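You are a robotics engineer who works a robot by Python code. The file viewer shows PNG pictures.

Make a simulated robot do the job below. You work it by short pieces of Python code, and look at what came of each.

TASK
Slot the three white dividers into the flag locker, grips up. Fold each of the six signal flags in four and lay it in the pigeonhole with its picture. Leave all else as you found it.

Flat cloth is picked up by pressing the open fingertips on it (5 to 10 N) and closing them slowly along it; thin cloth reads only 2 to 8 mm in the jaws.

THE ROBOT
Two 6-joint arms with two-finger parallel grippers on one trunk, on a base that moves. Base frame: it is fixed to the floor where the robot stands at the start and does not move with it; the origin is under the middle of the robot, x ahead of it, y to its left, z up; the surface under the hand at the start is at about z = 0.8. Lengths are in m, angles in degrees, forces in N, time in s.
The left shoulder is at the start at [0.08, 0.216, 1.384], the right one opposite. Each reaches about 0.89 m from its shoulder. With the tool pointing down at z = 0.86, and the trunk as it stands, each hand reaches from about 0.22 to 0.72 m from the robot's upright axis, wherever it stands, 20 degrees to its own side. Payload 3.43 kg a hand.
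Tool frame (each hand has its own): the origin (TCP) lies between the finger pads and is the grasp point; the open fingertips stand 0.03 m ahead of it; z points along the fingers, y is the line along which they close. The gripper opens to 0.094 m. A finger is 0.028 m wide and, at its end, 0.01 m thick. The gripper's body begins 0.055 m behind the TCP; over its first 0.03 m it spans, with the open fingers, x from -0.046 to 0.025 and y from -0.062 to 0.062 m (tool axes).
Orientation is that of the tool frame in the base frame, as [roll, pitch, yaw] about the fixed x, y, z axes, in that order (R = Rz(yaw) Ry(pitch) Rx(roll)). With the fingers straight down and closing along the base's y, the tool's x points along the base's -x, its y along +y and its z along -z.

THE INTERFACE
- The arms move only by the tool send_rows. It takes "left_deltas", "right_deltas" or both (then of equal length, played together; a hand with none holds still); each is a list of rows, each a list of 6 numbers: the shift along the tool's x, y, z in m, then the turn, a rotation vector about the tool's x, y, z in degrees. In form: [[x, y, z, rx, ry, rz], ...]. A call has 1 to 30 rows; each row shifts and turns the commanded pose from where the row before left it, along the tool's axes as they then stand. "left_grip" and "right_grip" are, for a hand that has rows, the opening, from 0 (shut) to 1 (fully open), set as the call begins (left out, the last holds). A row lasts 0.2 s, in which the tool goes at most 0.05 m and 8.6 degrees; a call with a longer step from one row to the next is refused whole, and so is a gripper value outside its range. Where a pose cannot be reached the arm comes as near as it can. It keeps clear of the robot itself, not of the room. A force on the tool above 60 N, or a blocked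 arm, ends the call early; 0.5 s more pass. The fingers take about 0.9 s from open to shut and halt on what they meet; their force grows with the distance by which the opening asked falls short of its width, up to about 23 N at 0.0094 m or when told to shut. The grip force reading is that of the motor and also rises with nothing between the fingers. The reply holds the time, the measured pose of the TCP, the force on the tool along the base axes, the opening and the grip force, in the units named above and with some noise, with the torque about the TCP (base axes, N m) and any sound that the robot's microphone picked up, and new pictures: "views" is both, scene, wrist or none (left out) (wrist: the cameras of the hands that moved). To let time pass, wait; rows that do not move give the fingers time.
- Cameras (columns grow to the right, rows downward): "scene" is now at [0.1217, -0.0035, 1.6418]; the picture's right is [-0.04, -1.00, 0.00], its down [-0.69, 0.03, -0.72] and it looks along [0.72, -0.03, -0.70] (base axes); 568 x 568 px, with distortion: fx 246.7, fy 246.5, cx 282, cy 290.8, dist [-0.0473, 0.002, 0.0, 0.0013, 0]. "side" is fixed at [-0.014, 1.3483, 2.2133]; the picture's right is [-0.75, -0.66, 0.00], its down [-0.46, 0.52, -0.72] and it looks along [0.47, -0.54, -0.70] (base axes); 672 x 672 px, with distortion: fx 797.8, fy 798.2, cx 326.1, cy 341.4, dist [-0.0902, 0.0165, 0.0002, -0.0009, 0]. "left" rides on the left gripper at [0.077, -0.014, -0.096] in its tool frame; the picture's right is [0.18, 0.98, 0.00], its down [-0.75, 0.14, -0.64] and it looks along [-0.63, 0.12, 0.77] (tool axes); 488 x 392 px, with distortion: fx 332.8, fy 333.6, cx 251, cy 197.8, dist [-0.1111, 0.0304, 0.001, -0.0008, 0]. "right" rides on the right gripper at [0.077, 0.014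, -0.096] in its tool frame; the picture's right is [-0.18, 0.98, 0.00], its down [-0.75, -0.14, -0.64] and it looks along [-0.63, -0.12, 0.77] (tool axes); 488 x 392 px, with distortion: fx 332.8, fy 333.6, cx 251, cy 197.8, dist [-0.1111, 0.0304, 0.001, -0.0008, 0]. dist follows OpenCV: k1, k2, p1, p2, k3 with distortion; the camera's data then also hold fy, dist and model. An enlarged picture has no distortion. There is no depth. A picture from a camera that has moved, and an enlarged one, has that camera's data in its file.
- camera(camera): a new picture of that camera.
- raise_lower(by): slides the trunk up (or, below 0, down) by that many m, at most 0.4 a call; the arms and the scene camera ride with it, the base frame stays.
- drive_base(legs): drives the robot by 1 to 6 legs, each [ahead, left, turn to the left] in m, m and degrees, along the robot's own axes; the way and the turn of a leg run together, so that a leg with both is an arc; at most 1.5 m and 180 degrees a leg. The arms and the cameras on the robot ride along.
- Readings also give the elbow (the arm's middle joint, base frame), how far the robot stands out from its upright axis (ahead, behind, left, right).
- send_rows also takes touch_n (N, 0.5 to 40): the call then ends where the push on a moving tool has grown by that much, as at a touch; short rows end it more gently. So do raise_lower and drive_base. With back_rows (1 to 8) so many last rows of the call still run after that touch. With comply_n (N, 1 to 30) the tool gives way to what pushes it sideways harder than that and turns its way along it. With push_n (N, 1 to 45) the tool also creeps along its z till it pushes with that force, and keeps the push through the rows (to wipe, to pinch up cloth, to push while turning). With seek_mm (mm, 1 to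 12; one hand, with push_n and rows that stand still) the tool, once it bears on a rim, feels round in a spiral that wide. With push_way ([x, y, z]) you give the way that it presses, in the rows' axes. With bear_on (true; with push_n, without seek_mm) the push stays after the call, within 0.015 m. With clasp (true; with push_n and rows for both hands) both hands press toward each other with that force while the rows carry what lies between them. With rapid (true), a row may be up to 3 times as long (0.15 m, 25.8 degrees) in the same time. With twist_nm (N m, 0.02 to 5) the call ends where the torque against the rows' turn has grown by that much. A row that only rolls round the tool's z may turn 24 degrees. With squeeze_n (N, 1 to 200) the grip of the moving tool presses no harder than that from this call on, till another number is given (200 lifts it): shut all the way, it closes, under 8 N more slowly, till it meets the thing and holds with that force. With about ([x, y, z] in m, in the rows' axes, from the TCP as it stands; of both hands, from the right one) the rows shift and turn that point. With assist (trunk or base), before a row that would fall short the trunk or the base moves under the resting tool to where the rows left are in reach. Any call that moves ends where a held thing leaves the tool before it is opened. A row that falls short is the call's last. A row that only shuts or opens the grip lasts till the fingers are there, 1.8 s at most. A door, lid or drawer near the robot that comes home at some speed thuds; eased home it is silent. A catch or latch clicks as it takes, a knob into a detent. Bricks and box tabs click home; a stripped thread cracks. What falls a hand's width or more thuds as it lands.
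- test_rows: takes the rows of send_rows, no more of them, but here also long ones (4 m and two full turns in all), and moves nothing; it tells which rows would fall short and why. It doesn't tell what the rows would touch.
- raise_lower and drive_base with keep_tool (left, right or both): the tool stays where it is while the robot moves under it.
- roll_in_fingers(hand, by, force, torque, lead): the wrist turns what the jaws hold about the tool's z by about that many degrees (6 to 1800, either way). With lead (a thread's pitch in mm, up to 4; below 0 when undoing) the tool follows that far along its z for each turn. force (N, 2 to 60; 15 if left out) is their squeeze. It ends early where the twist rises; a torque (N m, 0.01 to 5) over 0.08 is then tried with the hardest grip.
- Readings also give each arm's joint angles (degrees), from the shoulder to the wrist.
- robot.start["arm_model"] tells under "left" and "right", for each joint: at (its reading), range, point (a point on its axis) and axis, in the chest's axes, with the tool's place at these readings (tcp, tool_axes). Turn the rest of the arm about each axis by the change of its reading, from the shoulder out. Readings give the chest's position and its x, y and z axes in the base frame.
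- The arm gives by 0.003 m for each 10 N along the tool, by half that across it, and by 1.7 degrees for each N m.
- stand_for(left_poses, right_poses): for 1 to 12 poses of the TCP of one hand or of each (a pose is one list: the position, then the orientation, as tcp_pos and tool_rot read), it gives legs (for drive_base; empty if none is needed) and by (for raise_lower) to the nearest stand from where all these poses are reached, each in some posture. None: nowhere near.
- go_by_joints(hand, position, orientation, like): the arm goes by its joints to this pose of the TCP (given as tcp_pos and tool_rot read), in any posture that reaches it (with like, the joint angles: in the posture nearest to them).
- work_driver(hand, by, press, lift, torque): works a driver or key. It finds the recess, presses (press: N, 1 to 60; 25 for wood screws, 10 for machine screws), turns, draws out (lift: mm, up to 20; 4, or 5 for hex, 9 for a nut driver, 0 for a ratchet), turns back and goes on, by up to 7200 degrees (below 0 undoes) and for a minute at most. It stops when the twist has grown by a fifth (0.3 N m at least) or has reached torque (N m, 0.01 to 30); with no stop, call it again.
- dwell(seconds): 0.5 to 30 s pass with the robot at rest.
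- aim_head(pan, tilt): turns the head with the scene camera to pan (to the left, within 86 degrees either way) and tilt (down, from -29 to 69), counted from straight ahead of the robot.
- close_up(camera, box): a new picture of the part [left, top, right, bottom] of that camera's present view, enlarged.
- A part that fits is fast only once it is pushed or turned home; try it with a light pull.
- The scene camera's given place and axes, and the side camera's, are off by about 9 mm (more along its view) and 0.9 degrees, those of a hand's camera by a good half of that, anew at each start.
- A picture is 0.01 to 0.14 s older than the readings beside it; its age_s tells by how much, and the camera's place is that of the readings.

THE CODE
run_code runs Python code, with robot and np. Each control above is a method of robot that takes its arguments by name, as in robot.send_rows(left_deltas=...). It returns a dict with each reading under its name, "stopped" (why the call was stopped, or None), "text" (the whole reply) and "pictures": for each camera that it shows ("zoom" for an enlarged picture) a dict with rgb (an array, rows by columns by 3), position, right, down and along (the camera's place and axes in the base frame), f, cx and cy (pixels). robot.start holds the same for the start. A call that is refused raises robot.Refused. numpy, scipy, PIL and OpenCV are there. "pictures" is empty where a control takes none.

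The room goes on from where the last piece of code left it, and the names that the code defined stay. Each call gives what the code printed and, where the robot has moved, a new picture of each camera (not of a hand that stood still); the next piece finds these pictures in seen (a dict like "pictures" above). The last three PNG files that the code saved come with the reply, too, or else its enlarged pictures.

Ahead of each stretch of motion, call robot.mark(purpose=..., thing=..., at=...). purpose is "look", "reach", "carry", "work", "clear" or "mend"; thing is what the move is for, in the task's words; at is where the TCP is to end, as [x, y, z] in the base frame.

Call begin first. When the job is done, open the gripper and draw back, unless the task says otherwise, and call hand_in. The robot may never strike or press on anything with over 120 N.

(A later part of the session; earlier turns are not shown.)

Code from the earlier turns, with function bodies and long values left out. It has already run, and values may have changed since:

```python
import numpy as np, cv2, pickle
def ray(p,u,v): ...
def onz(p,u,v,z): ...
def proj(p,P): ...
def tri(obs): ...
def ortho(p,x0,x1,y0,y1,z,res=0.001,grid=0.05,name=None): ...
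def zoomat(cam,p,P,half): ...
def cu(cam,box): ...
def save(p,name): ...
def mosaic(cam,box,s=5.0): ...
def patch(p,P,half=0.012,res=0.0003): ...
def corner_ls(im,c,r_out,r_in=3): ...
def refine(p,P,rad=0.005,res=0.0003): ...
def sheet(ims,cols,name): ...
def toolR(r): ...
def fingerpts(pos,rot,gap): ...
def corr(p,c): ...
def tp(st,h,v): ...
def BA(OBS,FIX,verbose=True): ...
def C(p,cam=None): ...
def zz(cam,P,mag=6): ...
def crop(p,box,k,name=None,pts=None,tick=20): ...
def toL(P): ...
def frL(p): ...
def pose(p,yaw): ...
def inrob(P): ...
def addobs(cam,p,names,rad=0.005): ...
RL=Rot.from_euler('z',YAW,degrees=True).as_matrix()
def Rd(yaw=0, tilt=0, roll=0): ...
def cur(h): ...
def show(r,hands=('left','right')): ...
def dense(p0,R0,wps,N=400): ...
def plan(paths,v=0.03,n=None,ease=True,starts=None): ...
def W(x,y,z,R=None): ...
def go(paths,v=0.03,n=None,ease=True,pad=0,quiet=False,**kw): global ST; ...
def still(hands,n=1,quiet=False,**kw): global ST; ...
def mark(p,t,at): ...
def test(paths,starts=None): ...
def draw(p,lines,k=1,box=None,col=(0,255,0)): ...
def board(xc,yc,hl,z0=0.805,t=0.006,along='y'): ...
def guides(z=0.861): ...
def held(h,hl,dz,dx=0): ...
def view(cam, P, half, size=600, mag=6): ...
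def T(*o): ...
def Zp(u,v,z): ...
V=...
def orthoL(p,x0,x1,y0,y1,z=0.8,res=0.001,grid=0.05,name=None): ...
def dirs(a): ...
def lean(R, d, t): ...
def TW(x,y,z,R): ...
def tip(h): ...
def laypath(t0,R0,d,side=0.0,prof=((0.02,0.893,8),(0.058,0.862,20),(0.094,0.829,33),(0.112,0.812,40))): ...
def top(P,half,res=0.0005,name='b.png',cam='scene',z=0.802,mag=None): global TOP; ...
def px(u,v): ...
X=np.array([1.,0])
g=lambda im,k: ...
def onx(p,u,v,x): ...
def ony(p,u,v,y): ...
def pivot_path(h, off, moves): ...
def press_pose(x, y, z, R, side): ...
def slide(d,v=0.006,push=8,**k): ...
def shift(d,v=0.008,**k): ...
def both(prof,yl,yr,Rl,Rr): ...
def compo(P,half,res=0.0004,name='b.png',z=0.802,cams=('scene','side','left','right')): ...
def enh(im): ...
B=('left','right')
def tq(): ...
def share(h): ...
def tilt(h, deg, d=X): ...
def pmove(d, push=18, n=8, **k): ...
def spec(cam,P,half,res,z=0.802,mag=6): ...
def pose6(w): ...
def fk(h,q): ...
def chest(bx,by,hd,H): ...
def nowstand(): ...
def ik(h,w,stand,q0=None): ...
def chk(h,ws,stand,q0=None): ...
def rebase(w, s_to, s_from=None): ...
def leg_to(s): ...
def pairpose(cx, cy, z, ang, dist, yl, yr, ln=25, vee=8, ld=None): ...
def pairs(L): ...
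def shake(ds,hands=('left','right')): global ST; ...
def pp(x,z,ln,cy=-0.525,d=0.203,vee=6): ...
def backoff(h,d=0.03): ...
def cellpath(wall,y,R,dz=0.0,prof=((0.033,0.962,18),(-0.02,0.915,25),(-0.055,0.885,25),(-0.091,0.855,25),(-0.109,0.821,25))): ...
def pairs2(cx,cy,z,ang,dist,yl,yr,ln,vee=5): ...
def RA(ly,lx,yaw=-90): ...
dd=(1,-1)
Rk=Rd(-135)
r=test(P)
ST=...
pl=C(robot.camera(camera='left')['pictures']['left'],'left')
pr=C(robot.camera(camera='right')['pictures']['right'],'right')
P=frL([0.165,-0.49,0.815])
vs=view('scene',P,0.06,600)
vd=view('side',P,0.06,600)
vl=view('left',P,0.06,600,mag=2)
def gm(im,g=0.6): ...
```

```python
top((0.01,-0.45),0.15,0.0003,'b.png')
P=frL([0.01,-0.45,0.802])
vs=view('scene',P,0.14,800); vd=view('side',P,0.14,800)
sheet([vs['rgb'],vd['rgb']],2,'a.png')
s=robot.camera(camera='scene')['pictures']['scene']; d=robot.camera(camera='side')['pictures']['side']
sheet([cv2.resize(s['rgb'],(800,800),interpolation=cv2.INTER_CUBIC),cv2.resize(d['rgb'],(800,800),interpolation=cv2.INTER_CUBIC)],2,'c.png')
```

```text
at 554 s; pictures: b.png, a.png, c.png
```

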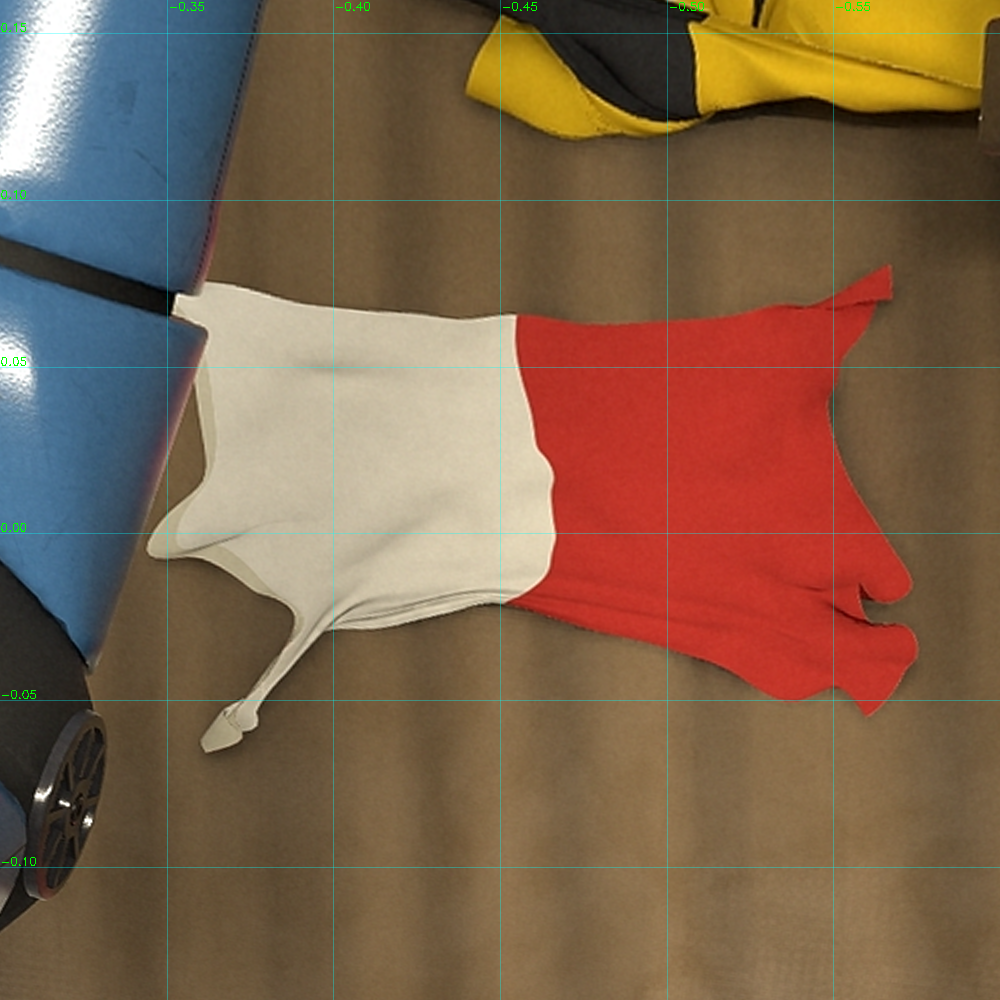

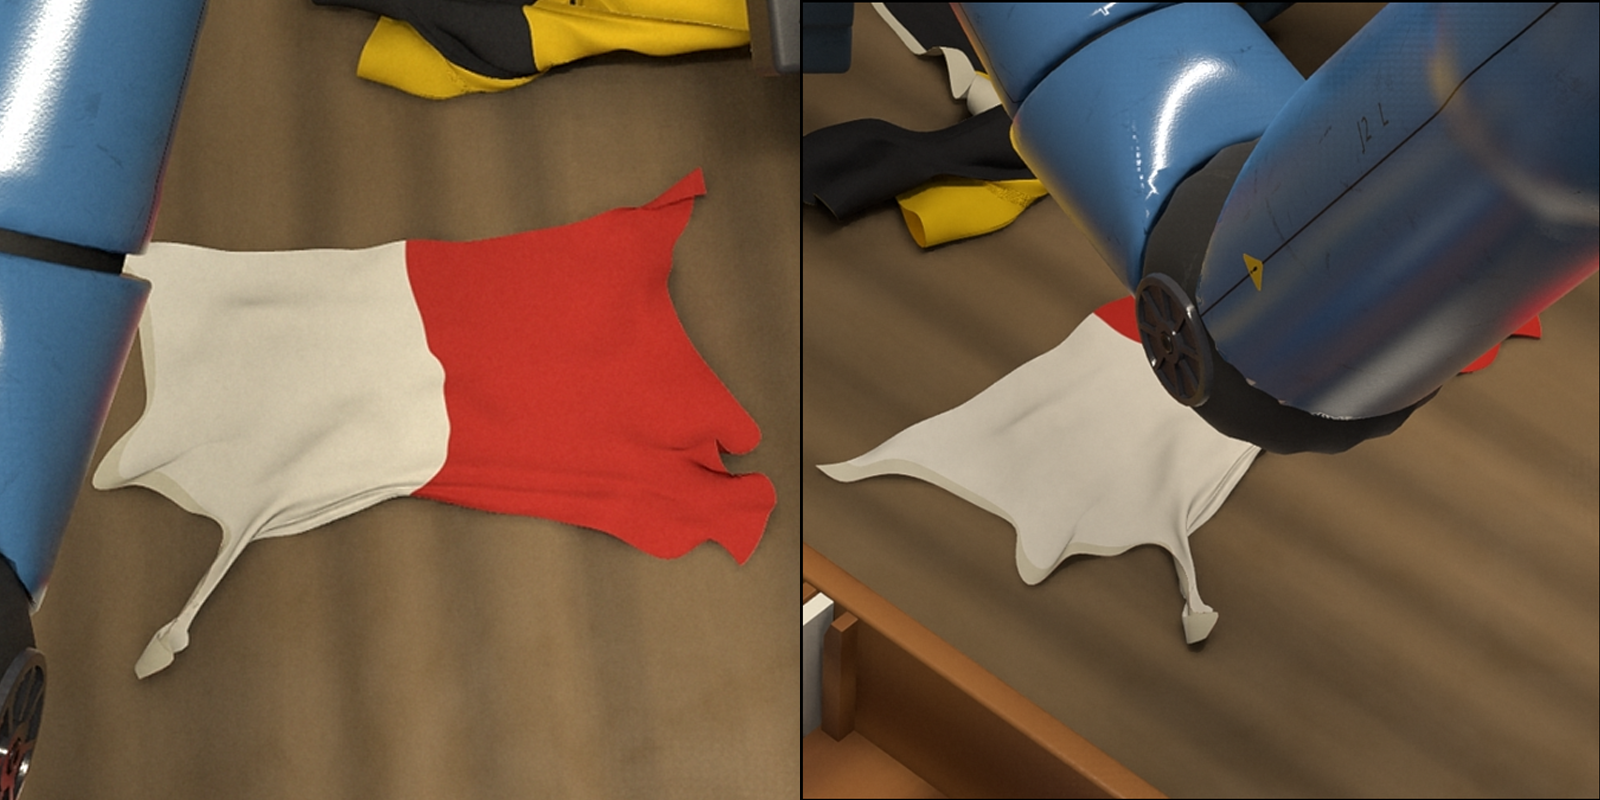

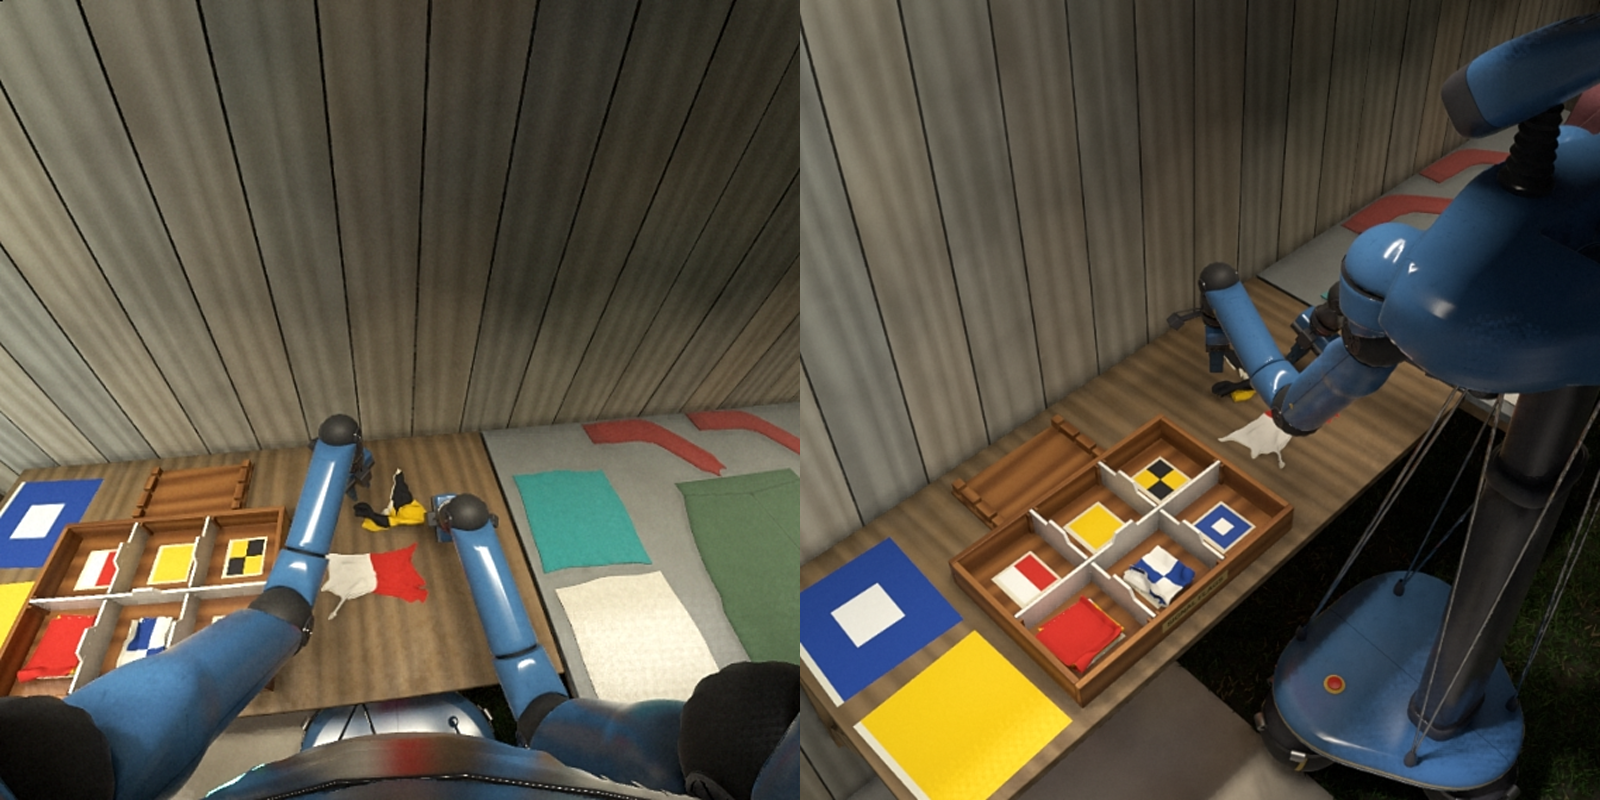

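```python
P=frL([0.165,-0.49,0.815])
vs=view('scene',P,0.06,600); vd=view('side',P,0.06,600); vl=view('left',P,0.06,600,mag=2)
pts={}
for n,a,b in [('A',(430,165),(288,185)),('B',(383,262),(308,278)),('C',(400,263),(345,236)),('D',(325,300),(330,290)),('fold_lo',(62,515),(253,553)),('fold_hi',(107,397),(200,458))]:
    Q,e=tri([(vs,*a),(vd,*b)]); pts[n]=Q; print(n,toL(Q).round(4),e,'left px',proj(vl,Q).round(0))
im=gm(vl['rgb']).copy()
for n,Q in pts.items():
    u,v=proj(vl,Q)[0]; cv2.circle(im,(int(u),int(v)),4,(255,0,0),-1); cv2.putText(im,n,(int(u)+5,int(v)),0,0.6,(255,0,0),1)
sheet([gm(vs['rgb']),im],2,'a.png')
print(toL(vl['position']), toL(vs['position']), toL(vd['position']))
```

```text
A [ 0.1951 -0.5192  0.8089] [0.0005, 0.0005] left px [[492. 299.]]
B [ 0.1787 -0.5078  0.8011] [0.0004, 0.0004] left px [[392. 282.]]
C [ 0.1713 -0.5106  0.8148] [0.0003, 0.0003] left px [[379. 347.]]
D [ 0.1625 -0.4951  0.8168] [0.0009, 0.0009] left px [[305. 328.]]
fold_lo [ 0.1316 -0.4402  0.8015] [0.0001, 0.0001] left px [[  5. 181.]]
fold_hi [ 0.1544 -0.4501  0.8048] [0.0005, 0.0005] left px [[131. 162.]]
[ 0.2228 -0.3689  0.997 ] [-0.2687 -0.4826  1.6064] [-0.8323  0.6753  2.2052]
at 554 s; pictures: a.png
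```

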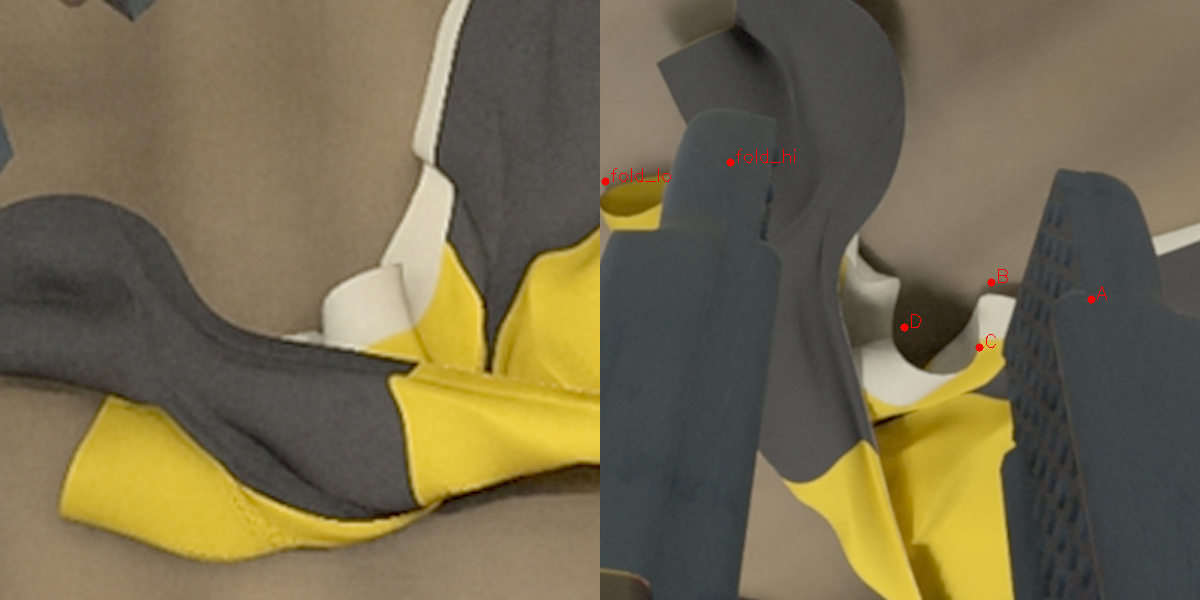

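```python
Ra=Rd(-160); dx=np.array([np.cos(np.radians(20)),np.sin(np.radians(20)),0])
Rp=lean(Ra,-dx,15)
c=np.array([0.167,-0.503,0.809])
w=[TW(*(c+0.03*dx+[0,0,0.04]),Rp),TW(*(c+0.014*dx+[0,0,0.014]),Rp)]
r=test({'left':w+[TW(*c,Rp)]})
chk('left',w+[TW(*c,Rp),TW(0.29,-0.42,0.815,Rd(-150))],nowstand())
```

```text
every row is in reach
left [ 0.202 -0.49   0.878] J [ -17.   40.   52.   10. -104. -138.] err 0.000 0.0 elbow [-0.05 -0.36  1.1 ]
left [ 0.187 -0.496  0.852] J [ -18.   38.   52.   10. -101. -137.] err 0.000 0.0 elbow [-0.06 -0.36  1.09]
left [ 0.174 -0.5    0.838] J [ -19.   36.   53.   10. -100. -136.] err 0.000 0.0 elbow [-0.07 -0.36  1.08]
left [ 0.29  -0.42   0.845] J [ -11.   48.   34.   -0.  -82. -135.] err 0.000 0.0 elbow [-0.01 -0.34  1.13]
at 554 s; pictures: scene, side
```

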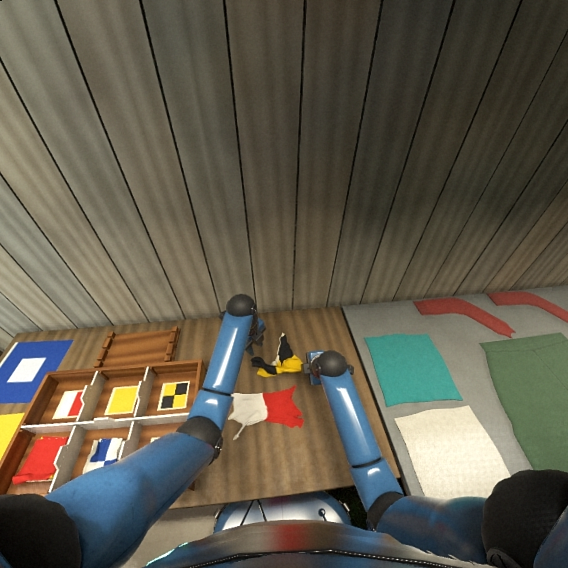

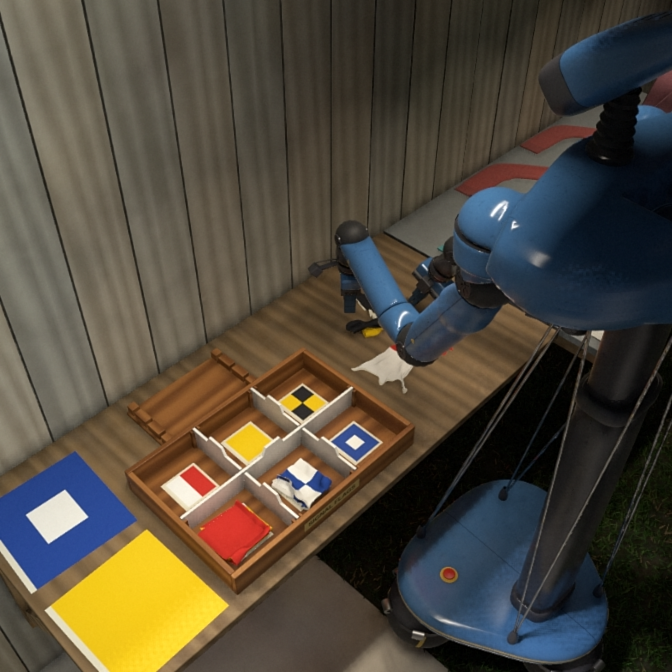

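```python
mark('mend','signal flag L',toL(TW(*c,Rp)[0]))
go({'left':w},v=0.02,left_grip=0.28)
def trio(P,half,cams=('scene','side','left'),name='a.png',g_=0.6):
    global V
    V={k:view(k,frL(P),half,600,mag=(6 if k in('scene','side') else 2)) for k in cams}
    sheet([gm(V[k]['rgb'],g_) for k in cams],min(3,len(cams)) if len(cams)!=4 else 2,name)
trio([0.168,-0.50,0.815],0.06)
```

```text
t=556.8 stop=None H=1.350 base=[0.3794, 0.1729, -7.1]
 left L=[ 0.1875 -0.4949  0.8511] rot=[-179.9, 15.3, 17.0] F=[1.3, 0.0, 0.5] gap=0.0268 gf=0.2 J=[-17.8, 38.0, 0.0, 51.7, 10.3, -101.2, -137.1]
left joints allow a turn about the tool's z of: [30.0, -310.0]
at 557 s; pictures: scene, left, side, a.png
```

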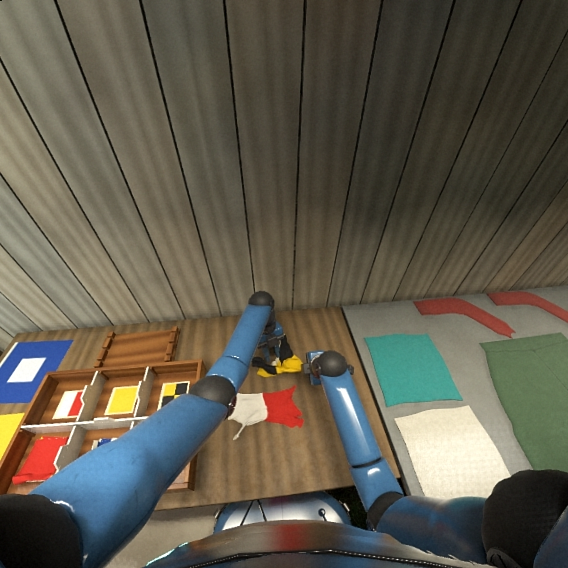

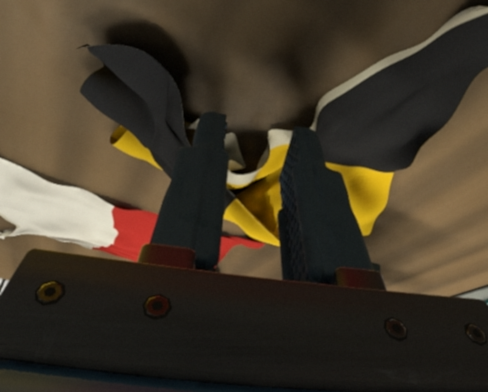

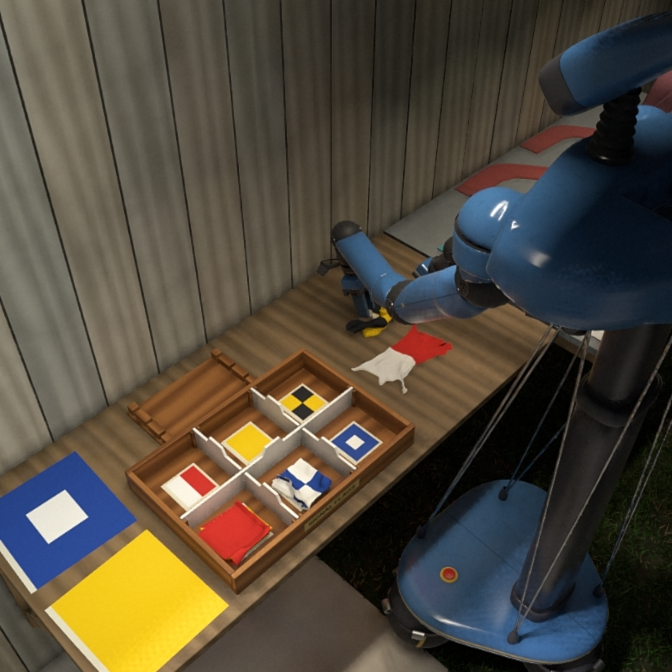

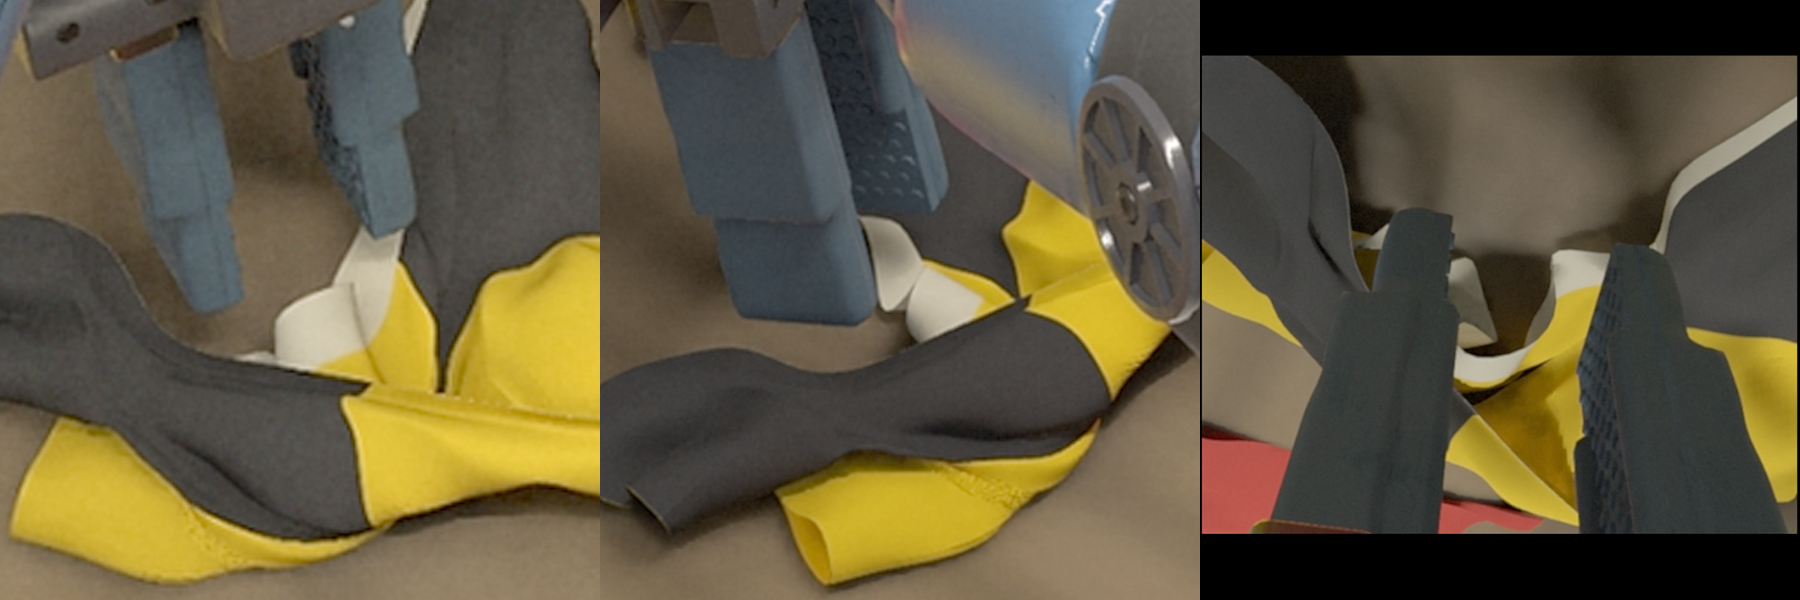

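```python
c=np.array([0.166,-0.504,0.809])
go({'left':[TW(*c,Rp)]},v=0.01,quiet=True)
still(('left',),5,left_grip=0,squeeze_n=20)
mark('mend','signal flag L',[0.21,-0.47,0.845])
go({'left':[TW(0.178,-0.497,0.814,Rp),TW(0.208,-0.47,0.816,lean(Rd(-150),-dx,15))]},v=0.01)
trio([0.18,-0.49,0.815],0.11)
```

```text
t=560.1 stop=None H=1.350 base=[0.3794, 0.1729, -7.1]
 left L=[ 0.1729 -0.5018  0.8379] rot=[179.9, 14.9, 16.5] F=[0.1, -0.1, -1.2] gap=0.0016 gf=23.5 J=[-19.0, 35.5, 0.0, 53.9, 10.3, -100.3, -136.4]
left_mean force: [-0.24, 0.29, -0.73]
right_mean force: [-0.16, -0.27, 0.55]
left joints allow a turn about the tool's z of: [30.0, -300.0]
t=562.3 stop=None H=1.350 base=[0.3794, 0.1729, -7.1]
 left L=[ 0.2154 -0.4669  0.8455] rot=[-177.3, 14.8, 27.2] F=[-0.5, 1.0, -0.6] gap=0.0016 gf=23.4 J=[-14.2, 42.6, 0.0, 42.4, 9.3, -96.8, -131.6]
left joints allow a turn about the tool's z of: [40.0, -300.0]
at 563 s; pictures: scene, left, side, a.png
```

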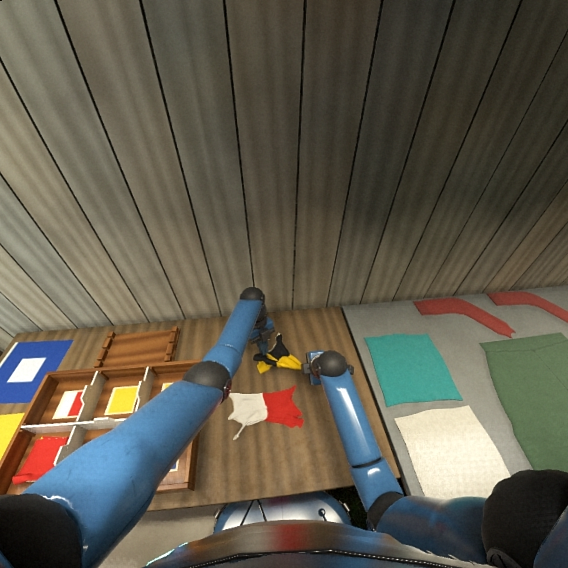

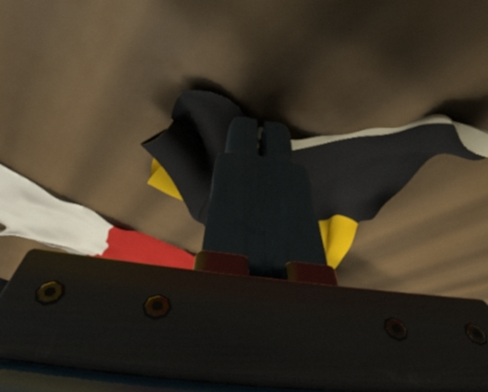

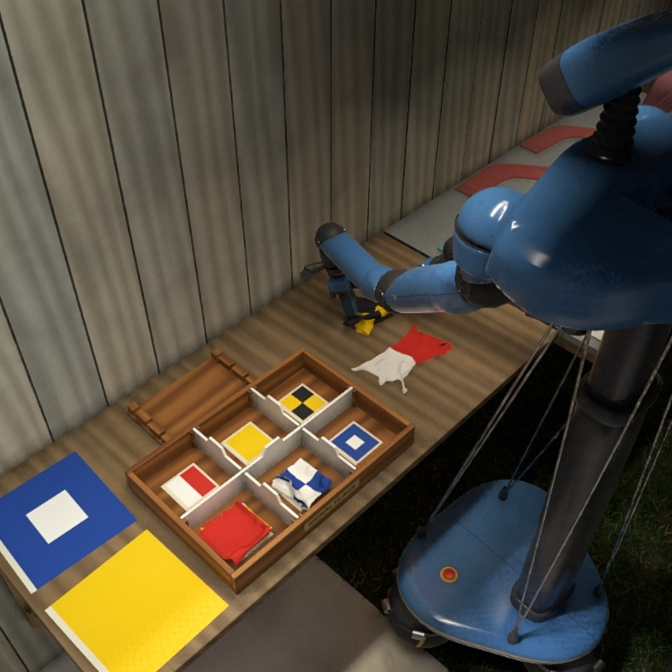

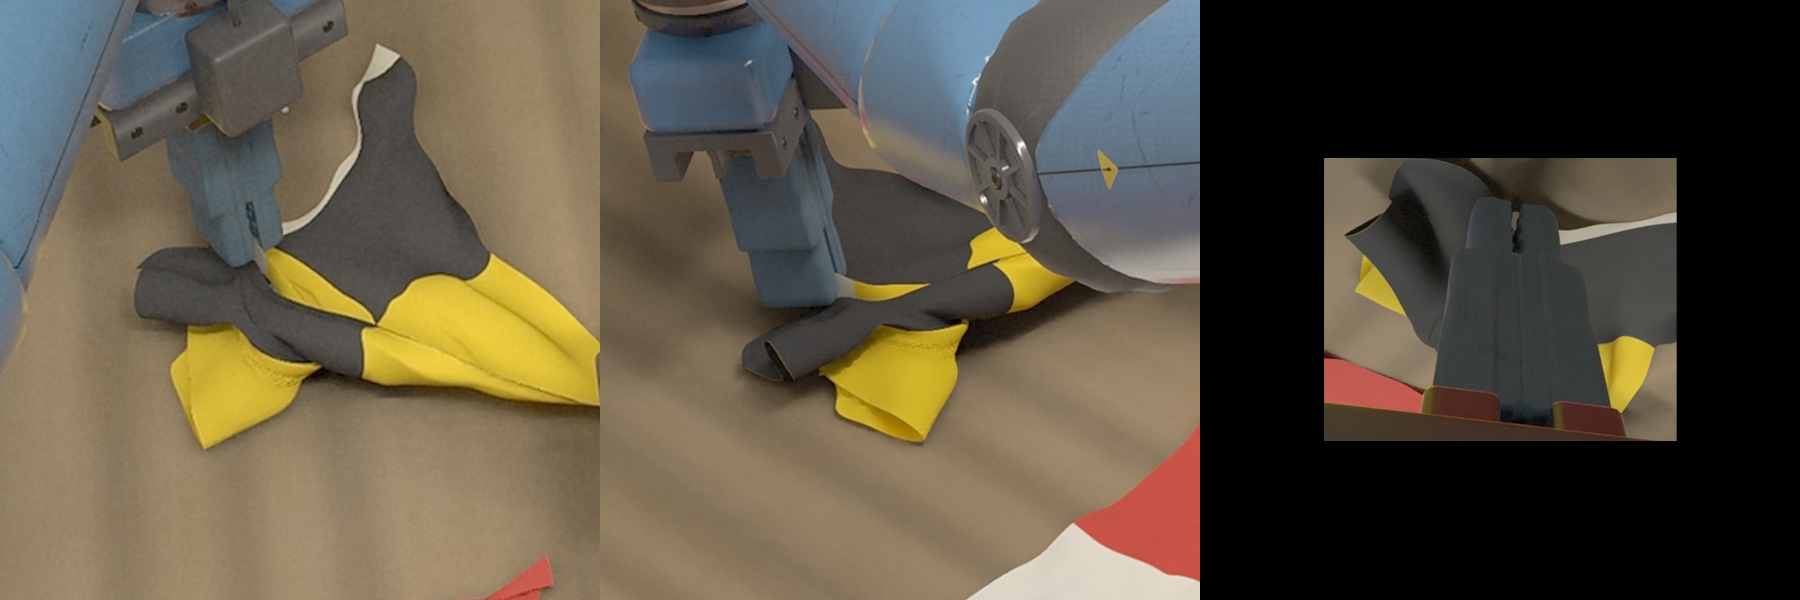

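```python
mark('mend','signal flag L',[0.272,-0.435,0.846])
go({'left':[TW(0.245,-0.452,0.818,lean(Rd(-140),-dx,6)),TW(0.275,-0.435,0.818,lean(Rd(-130),X,5))]},v=0.009,pad=3)
trio([0.20,-0.49,0.815],0.13)
```

```text
t=567.1 stop=None H=1.350 base=[0.3794, 0.1729, -7.1]
 left L=[ 0.2724 -0.4353  0.8473] rot=[176.3, -3.4, 47.1] F=[-2.0, 0.6, -2.6] gap=0.0016 gf=23.0 J=[-13.4, 38.2, 0.0, 51.8, -1.7, -85.3, -112.5]
left_mean force: [-1.87, 0.65, -2.73]
right_mean force: [0.29, 0.12, 0.52]
left joints allow a turn about the tool's z of: [60.0, -280.0]
at 567 s; pictures: scene, left, side, a.png
```

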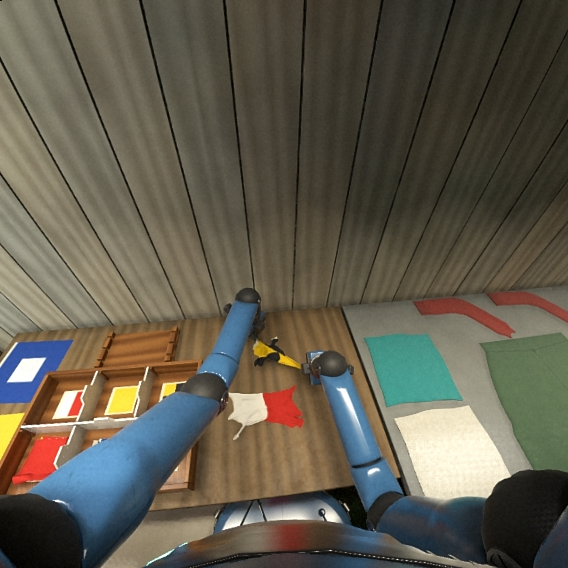

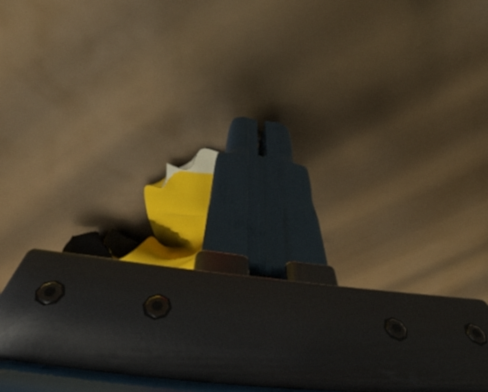

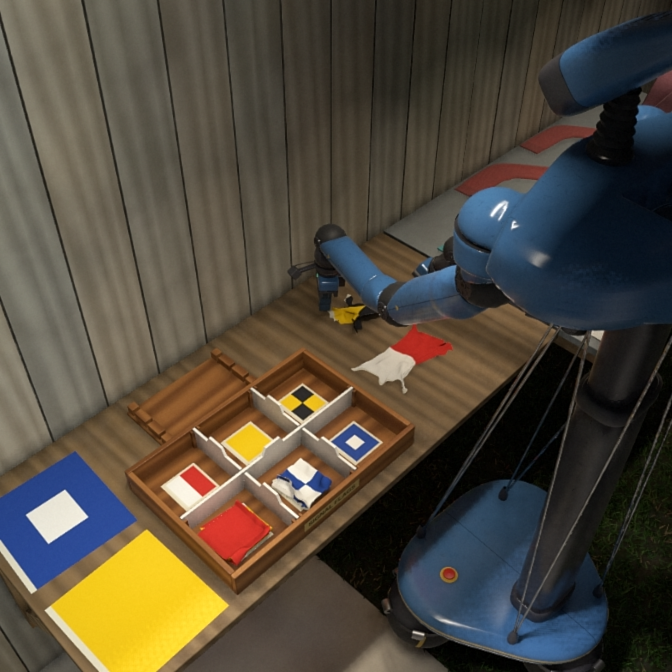

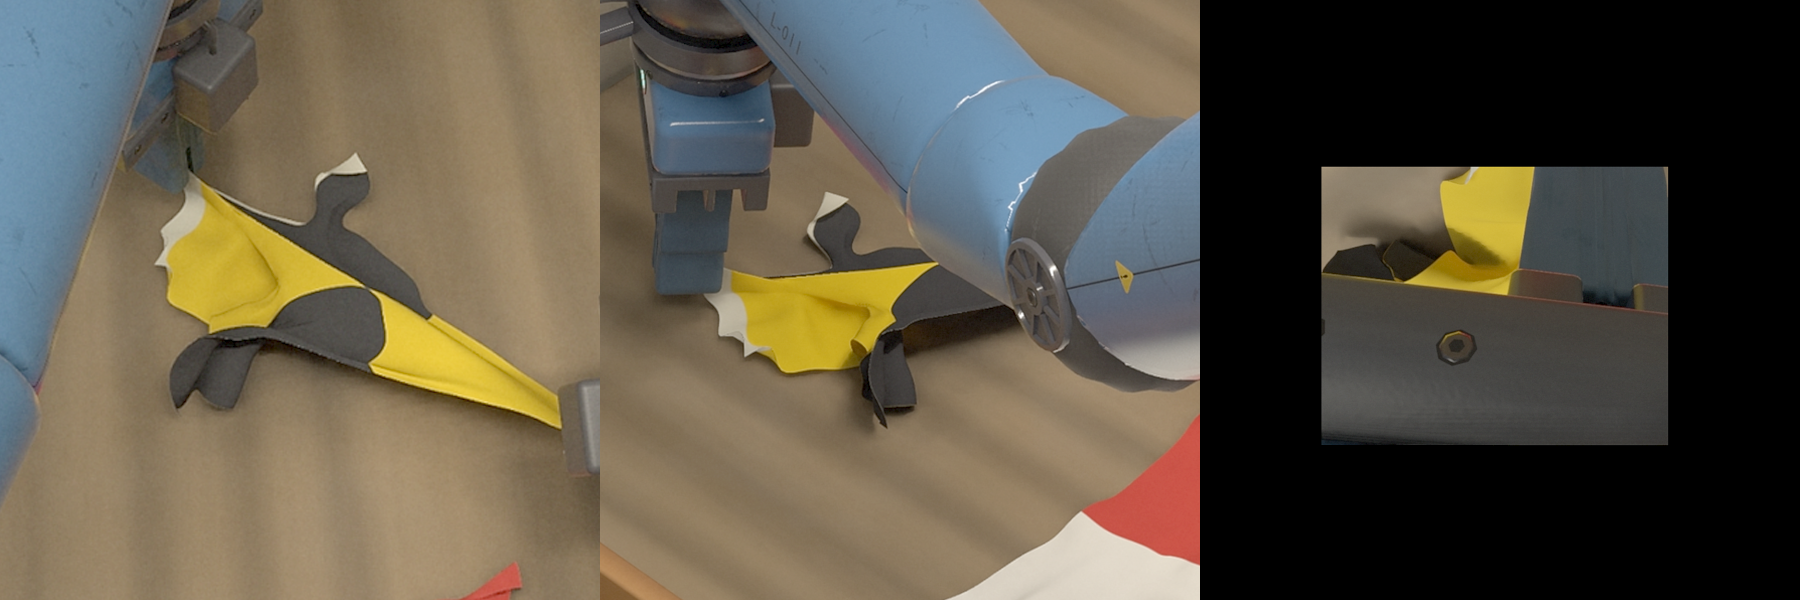

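```python
P=frL([-0.035,-0.37,0.803])
vs=view('scene',P,0.05,600); vd=view('side',P,0.05,600)
P=frL([-0.03,-0.555,0.803])
vs2=view('scene',P,0.05,600); vd2=view('side',P,0.05,600)
sheet([vs['rgb'],vd['rgb'],vs2['rgb'],vd2['rgb']],2,'a.png')
```

```text
at 567 s; pictures: a.png
```

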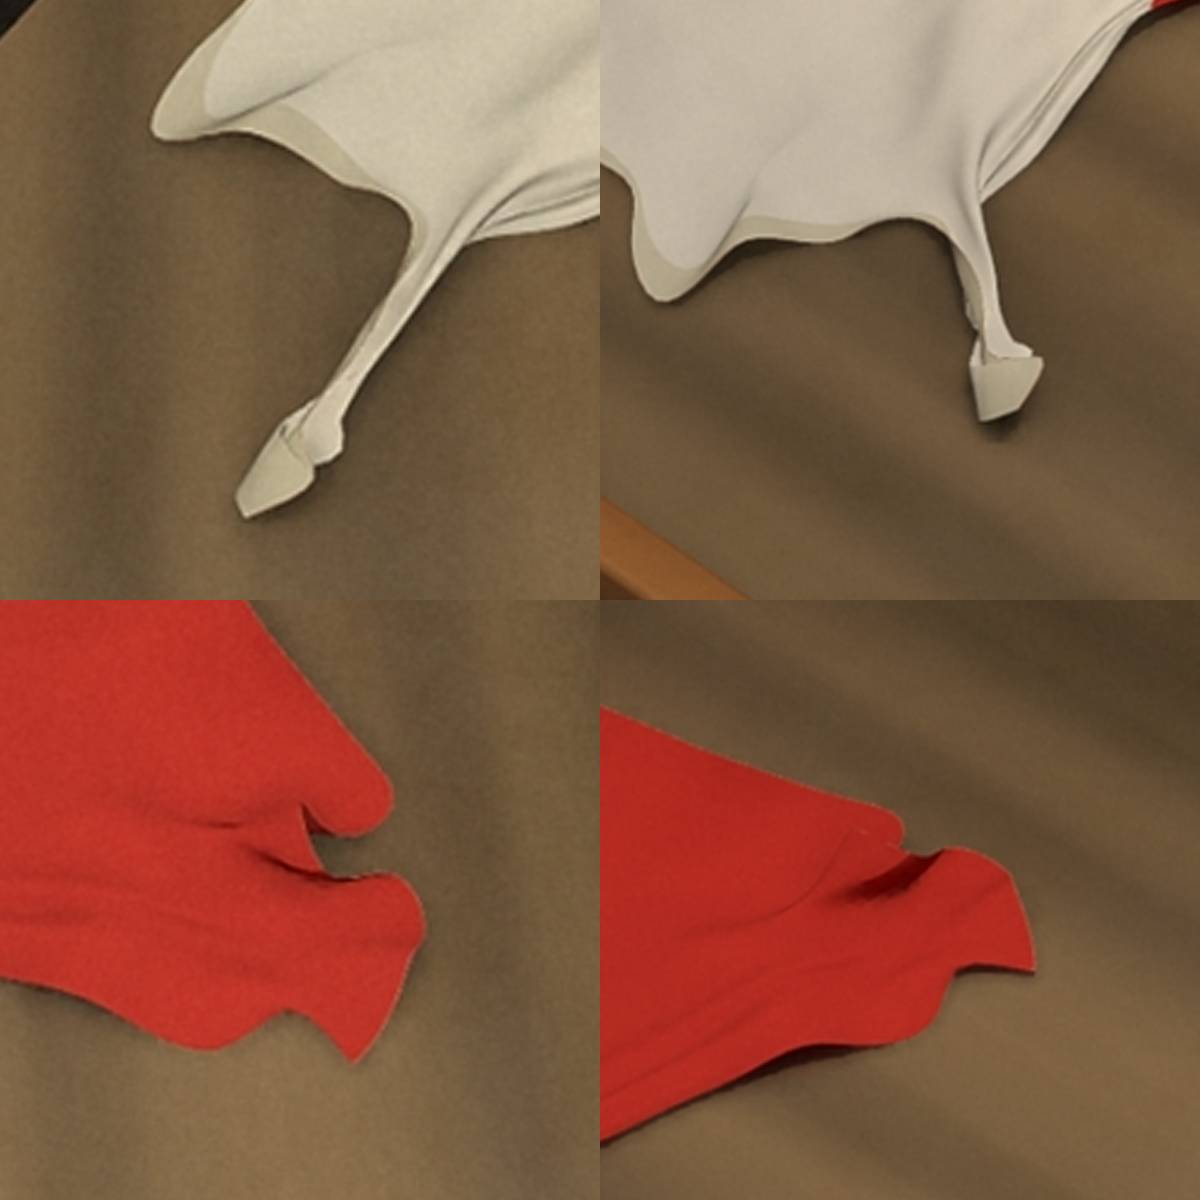

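```python
for n,a,b in [('Nl tip',(245,517),(380,421)),('Nl r',(313,477),(422,398)),('Nl top',(283,432),(370,363)),('Ml',(153,130),(62,302))]:
    Q,e=tri([(vs,*a),(vd,*b)]); print(n,toL(Q).round(4),e)
for n,a,b in [('Nr',(356,462),(434,371)),('lobe1',(392,205),(302,232)),('lobe2',(420,315),(385,258))]:
    Q,e=tri([(vs2,*a),(vd2,*b)]); print(n,toL(Q).round(4),e)
def pins(h,near,far,z=0.801,tl=0.3):
    # pose and grip so that the two fingertips' middles are at near and far (locker xy)
    near=np.array(near,float); far=np.array(far,float); d=far-near; L=np.linalg.norm(d); a=np.degrees(np.arctan2(d[1],d[0]))
    R=lean(Rd((-90 if h=='left' else 90)+a),-X,tl); m=(near+far)/2
    return TW(m[0],m[1],z,R), float(np.clip((L-0.010)/0.094,0,1))
pl,gl=pins('left',(-0.060,-0.364),(-0.003,-0.346),0.83); pr,gr=pins('right',(-0.051,-0.563),(-0.012,-0.571),0.83)
print(gl,gr)
wl=[backoff('left',0.04),TW(0.10,-0.38,0.88,Rd(-95)),pl]; wr=[backoff('right',0.03),TW(0.02,-0.60,0.865,lean(Rd(85),X,10)),pr]
test({'left':wl,'right':wr})
e1,_=pins('left',(-0.105,-0.335),(-0.001,-0.335)); e2,_=pins('right',(-0.112,-0.58),(-0.008,-0.58))
chk('left',[pl,e1],nowstand()); chk('right',[pr,e2],nowstand())
test({'left':wl+[e1],'right':wr+[e2]})
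```

```text
Nl tip [-0.0631 -0.3607  0.8005] [0.0021, 0.0021]
Nl r [-0.0601 -0.3719  0.7968] [0.0004, 0.0004]
Nl top [-0.0535 -0.3674  0.803 ] [0.0008, 0.0008]
Ml [-0.005  -0.3441  0.8001] [0.0002, 0.0002]
Nr [-0.0542 -0.5607  0.7991] [0.0001, 0.0001]
lobe1 [-0.0157 -0.5736  0.7967] [0.0006, 0.0006]
lobe2 [-0.0334 -0.5745  0.8012] [0.0006, 0.0006]
0.5295167716544024 0.3171495582424336
left hand would fall short: row 2, 3 (row 2: joint 5 at its end (1 is at the shoulder); short by 0.02 m and 4.0 degrees; another posture of the arm reaches the last pose; with assist the robot looks for a place from which the rows are in reach)
left [-0.031 -0.355  0.86 ] J [ -15.  -11.  122.    0. -111.  -53.] err 0.000 0.0 elbow [-0.32 -0.25  0.99]
left [-0.053 -0.335  0.831] J [ -12.  -17.  121.    0. -105.  -74.] err 0.000 0.0 elbow [-0.36 -0.25  0.99]
right [-0.031 -0.567  0.86 ] J [ -28.   -5.  116.    0. -111.  -55.] err 0.000 0.0 elbow [-0.31 -0.69  0.99]
right [-0.06  -0.58   0.831] J [ -28.  -10.  116.    0. -106.  -66.] err 0.000 0.0 elbow [-0.35 -0.71  0.99]
left hand would fall short: row 2, 3 (row 2: joint 5 at its end (1 is at the shoulder); short by 0.02 m and 4.0 degrees; another posture of the arm reaches the last pose; with assist the robot looks for a place from which the rows are in reach)
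at 567 s; pictures: scene, side
```

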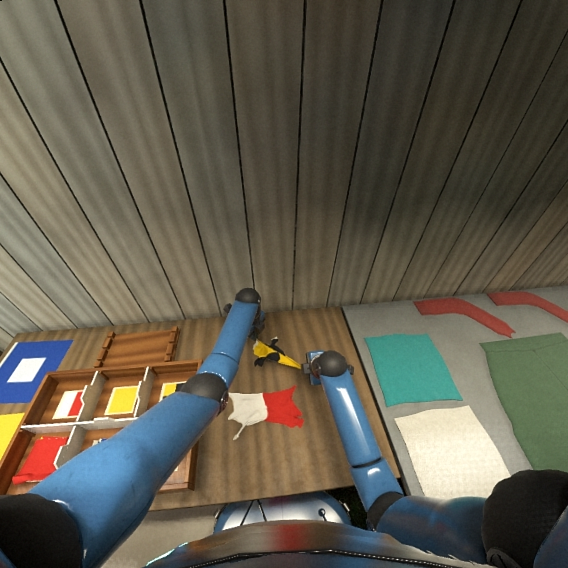

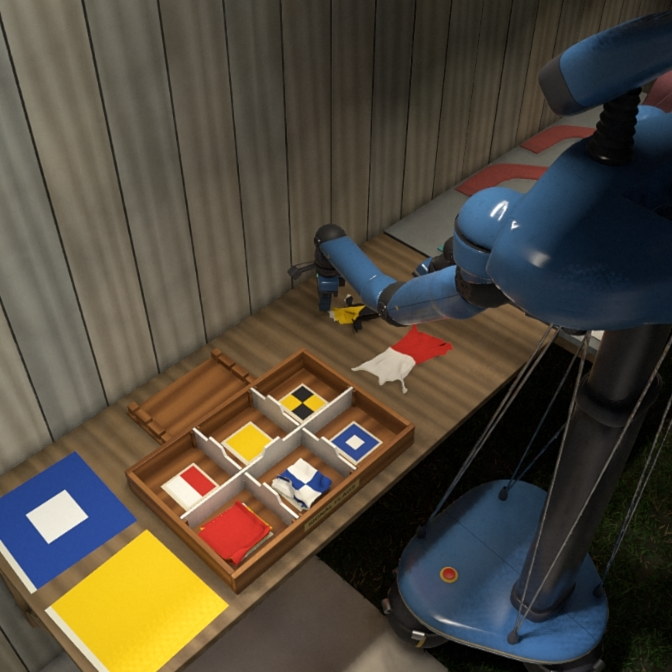

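```python
mark('clear','signal flag L',[0.28,-0.43,0.92])
still(B,3,left_grip=0.15,right_grip=0.15,quiet=True)
p,R=cur('left')
go({'left':[(p+RL@np.array([0.008,0.009,0.008]),R)],'right':[(cur('right')[0]+RL@np.array([-0.008,-0.014,0.012]),None)]},v=0.012,quiet=True)
ST=robot.raise_lower(by=0.06); show(ST)
wl=[TW(0.12,-0.385,0.875,lean(Rd(-100),X,4)),pl]; wr=[TW(0.02,-0.60,0.875,lean(Rd(82),X,10)),pr]
r=test({'left':wl+[e1],'right':wr+[e2]})
if r['text'].startswith('every'):
    mark('mend','signal flag H',toL(pl[0]))
    go({'left':wl,'right':wr},v=0.03,left_grip=gl,right_grip=gr)
    compo((0.19,-0.51),0.15,0.0006,'b.png',cams=('scene','side'))
    pl_=C(robot.camera(camera='left')['pictures']['left'],'left'); pr_=C(robot.camera(camera='right')['pictures']['right'],'right')
```

```text
t=570.7 stop=None H=1.410 base=[0.3794, 0.1729, -7.1]
 left L=[ 0.28   -0.4259  0.9152] rot=[176.3, -3.4, 47.1] F=[0.8, 2.2, -1.4] gap=0.0136 gf=0.0 J=[-12.3, 39.1, 0.0, 51.7, -1.6, -86.1, -113.6]
 right L=[ 0.1009 -0.6321  0.9191] rot=[-154.0, 5.4, -90.5] F=[2.5, 1.1, 0.2] gap=0.0136 gf=0.1 J=[-11.2, -2.6, 0.0, 109.5, 2.8, -80.5, -83.9]
every row is in reach
t=573.5 stop=None H=1.410 base=[0.3794, 0.1729, -7.1]
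 left L=[-0.0311 -0.3554  0.8602] rot=[-179.6, 0.0, 104.6] F=[0.8, 0.2, -0.3] gap=0.0496 gf=0.1 J=[-15.0, -12.7, 0.0, 112.4, 0.2, -100.1, -53.3]
 right L=[-0.0311 -0.5669  0.8607] rot=[179.8, -0.1, -104.6] F=[1.8, -0.1, 1.1] gap=0.0296 gf=0.1 J=[-27.9, -6.1, 0.0, 106.4, 0.0, -100.5, -54.6]
left joints allow a turn about the tool's z of: [110.0, -220.0]
right joints allow a turn about the tool's z of: [220.0, -110.0]
at 573 s; pictures: scene, right, left, side, b.png
```

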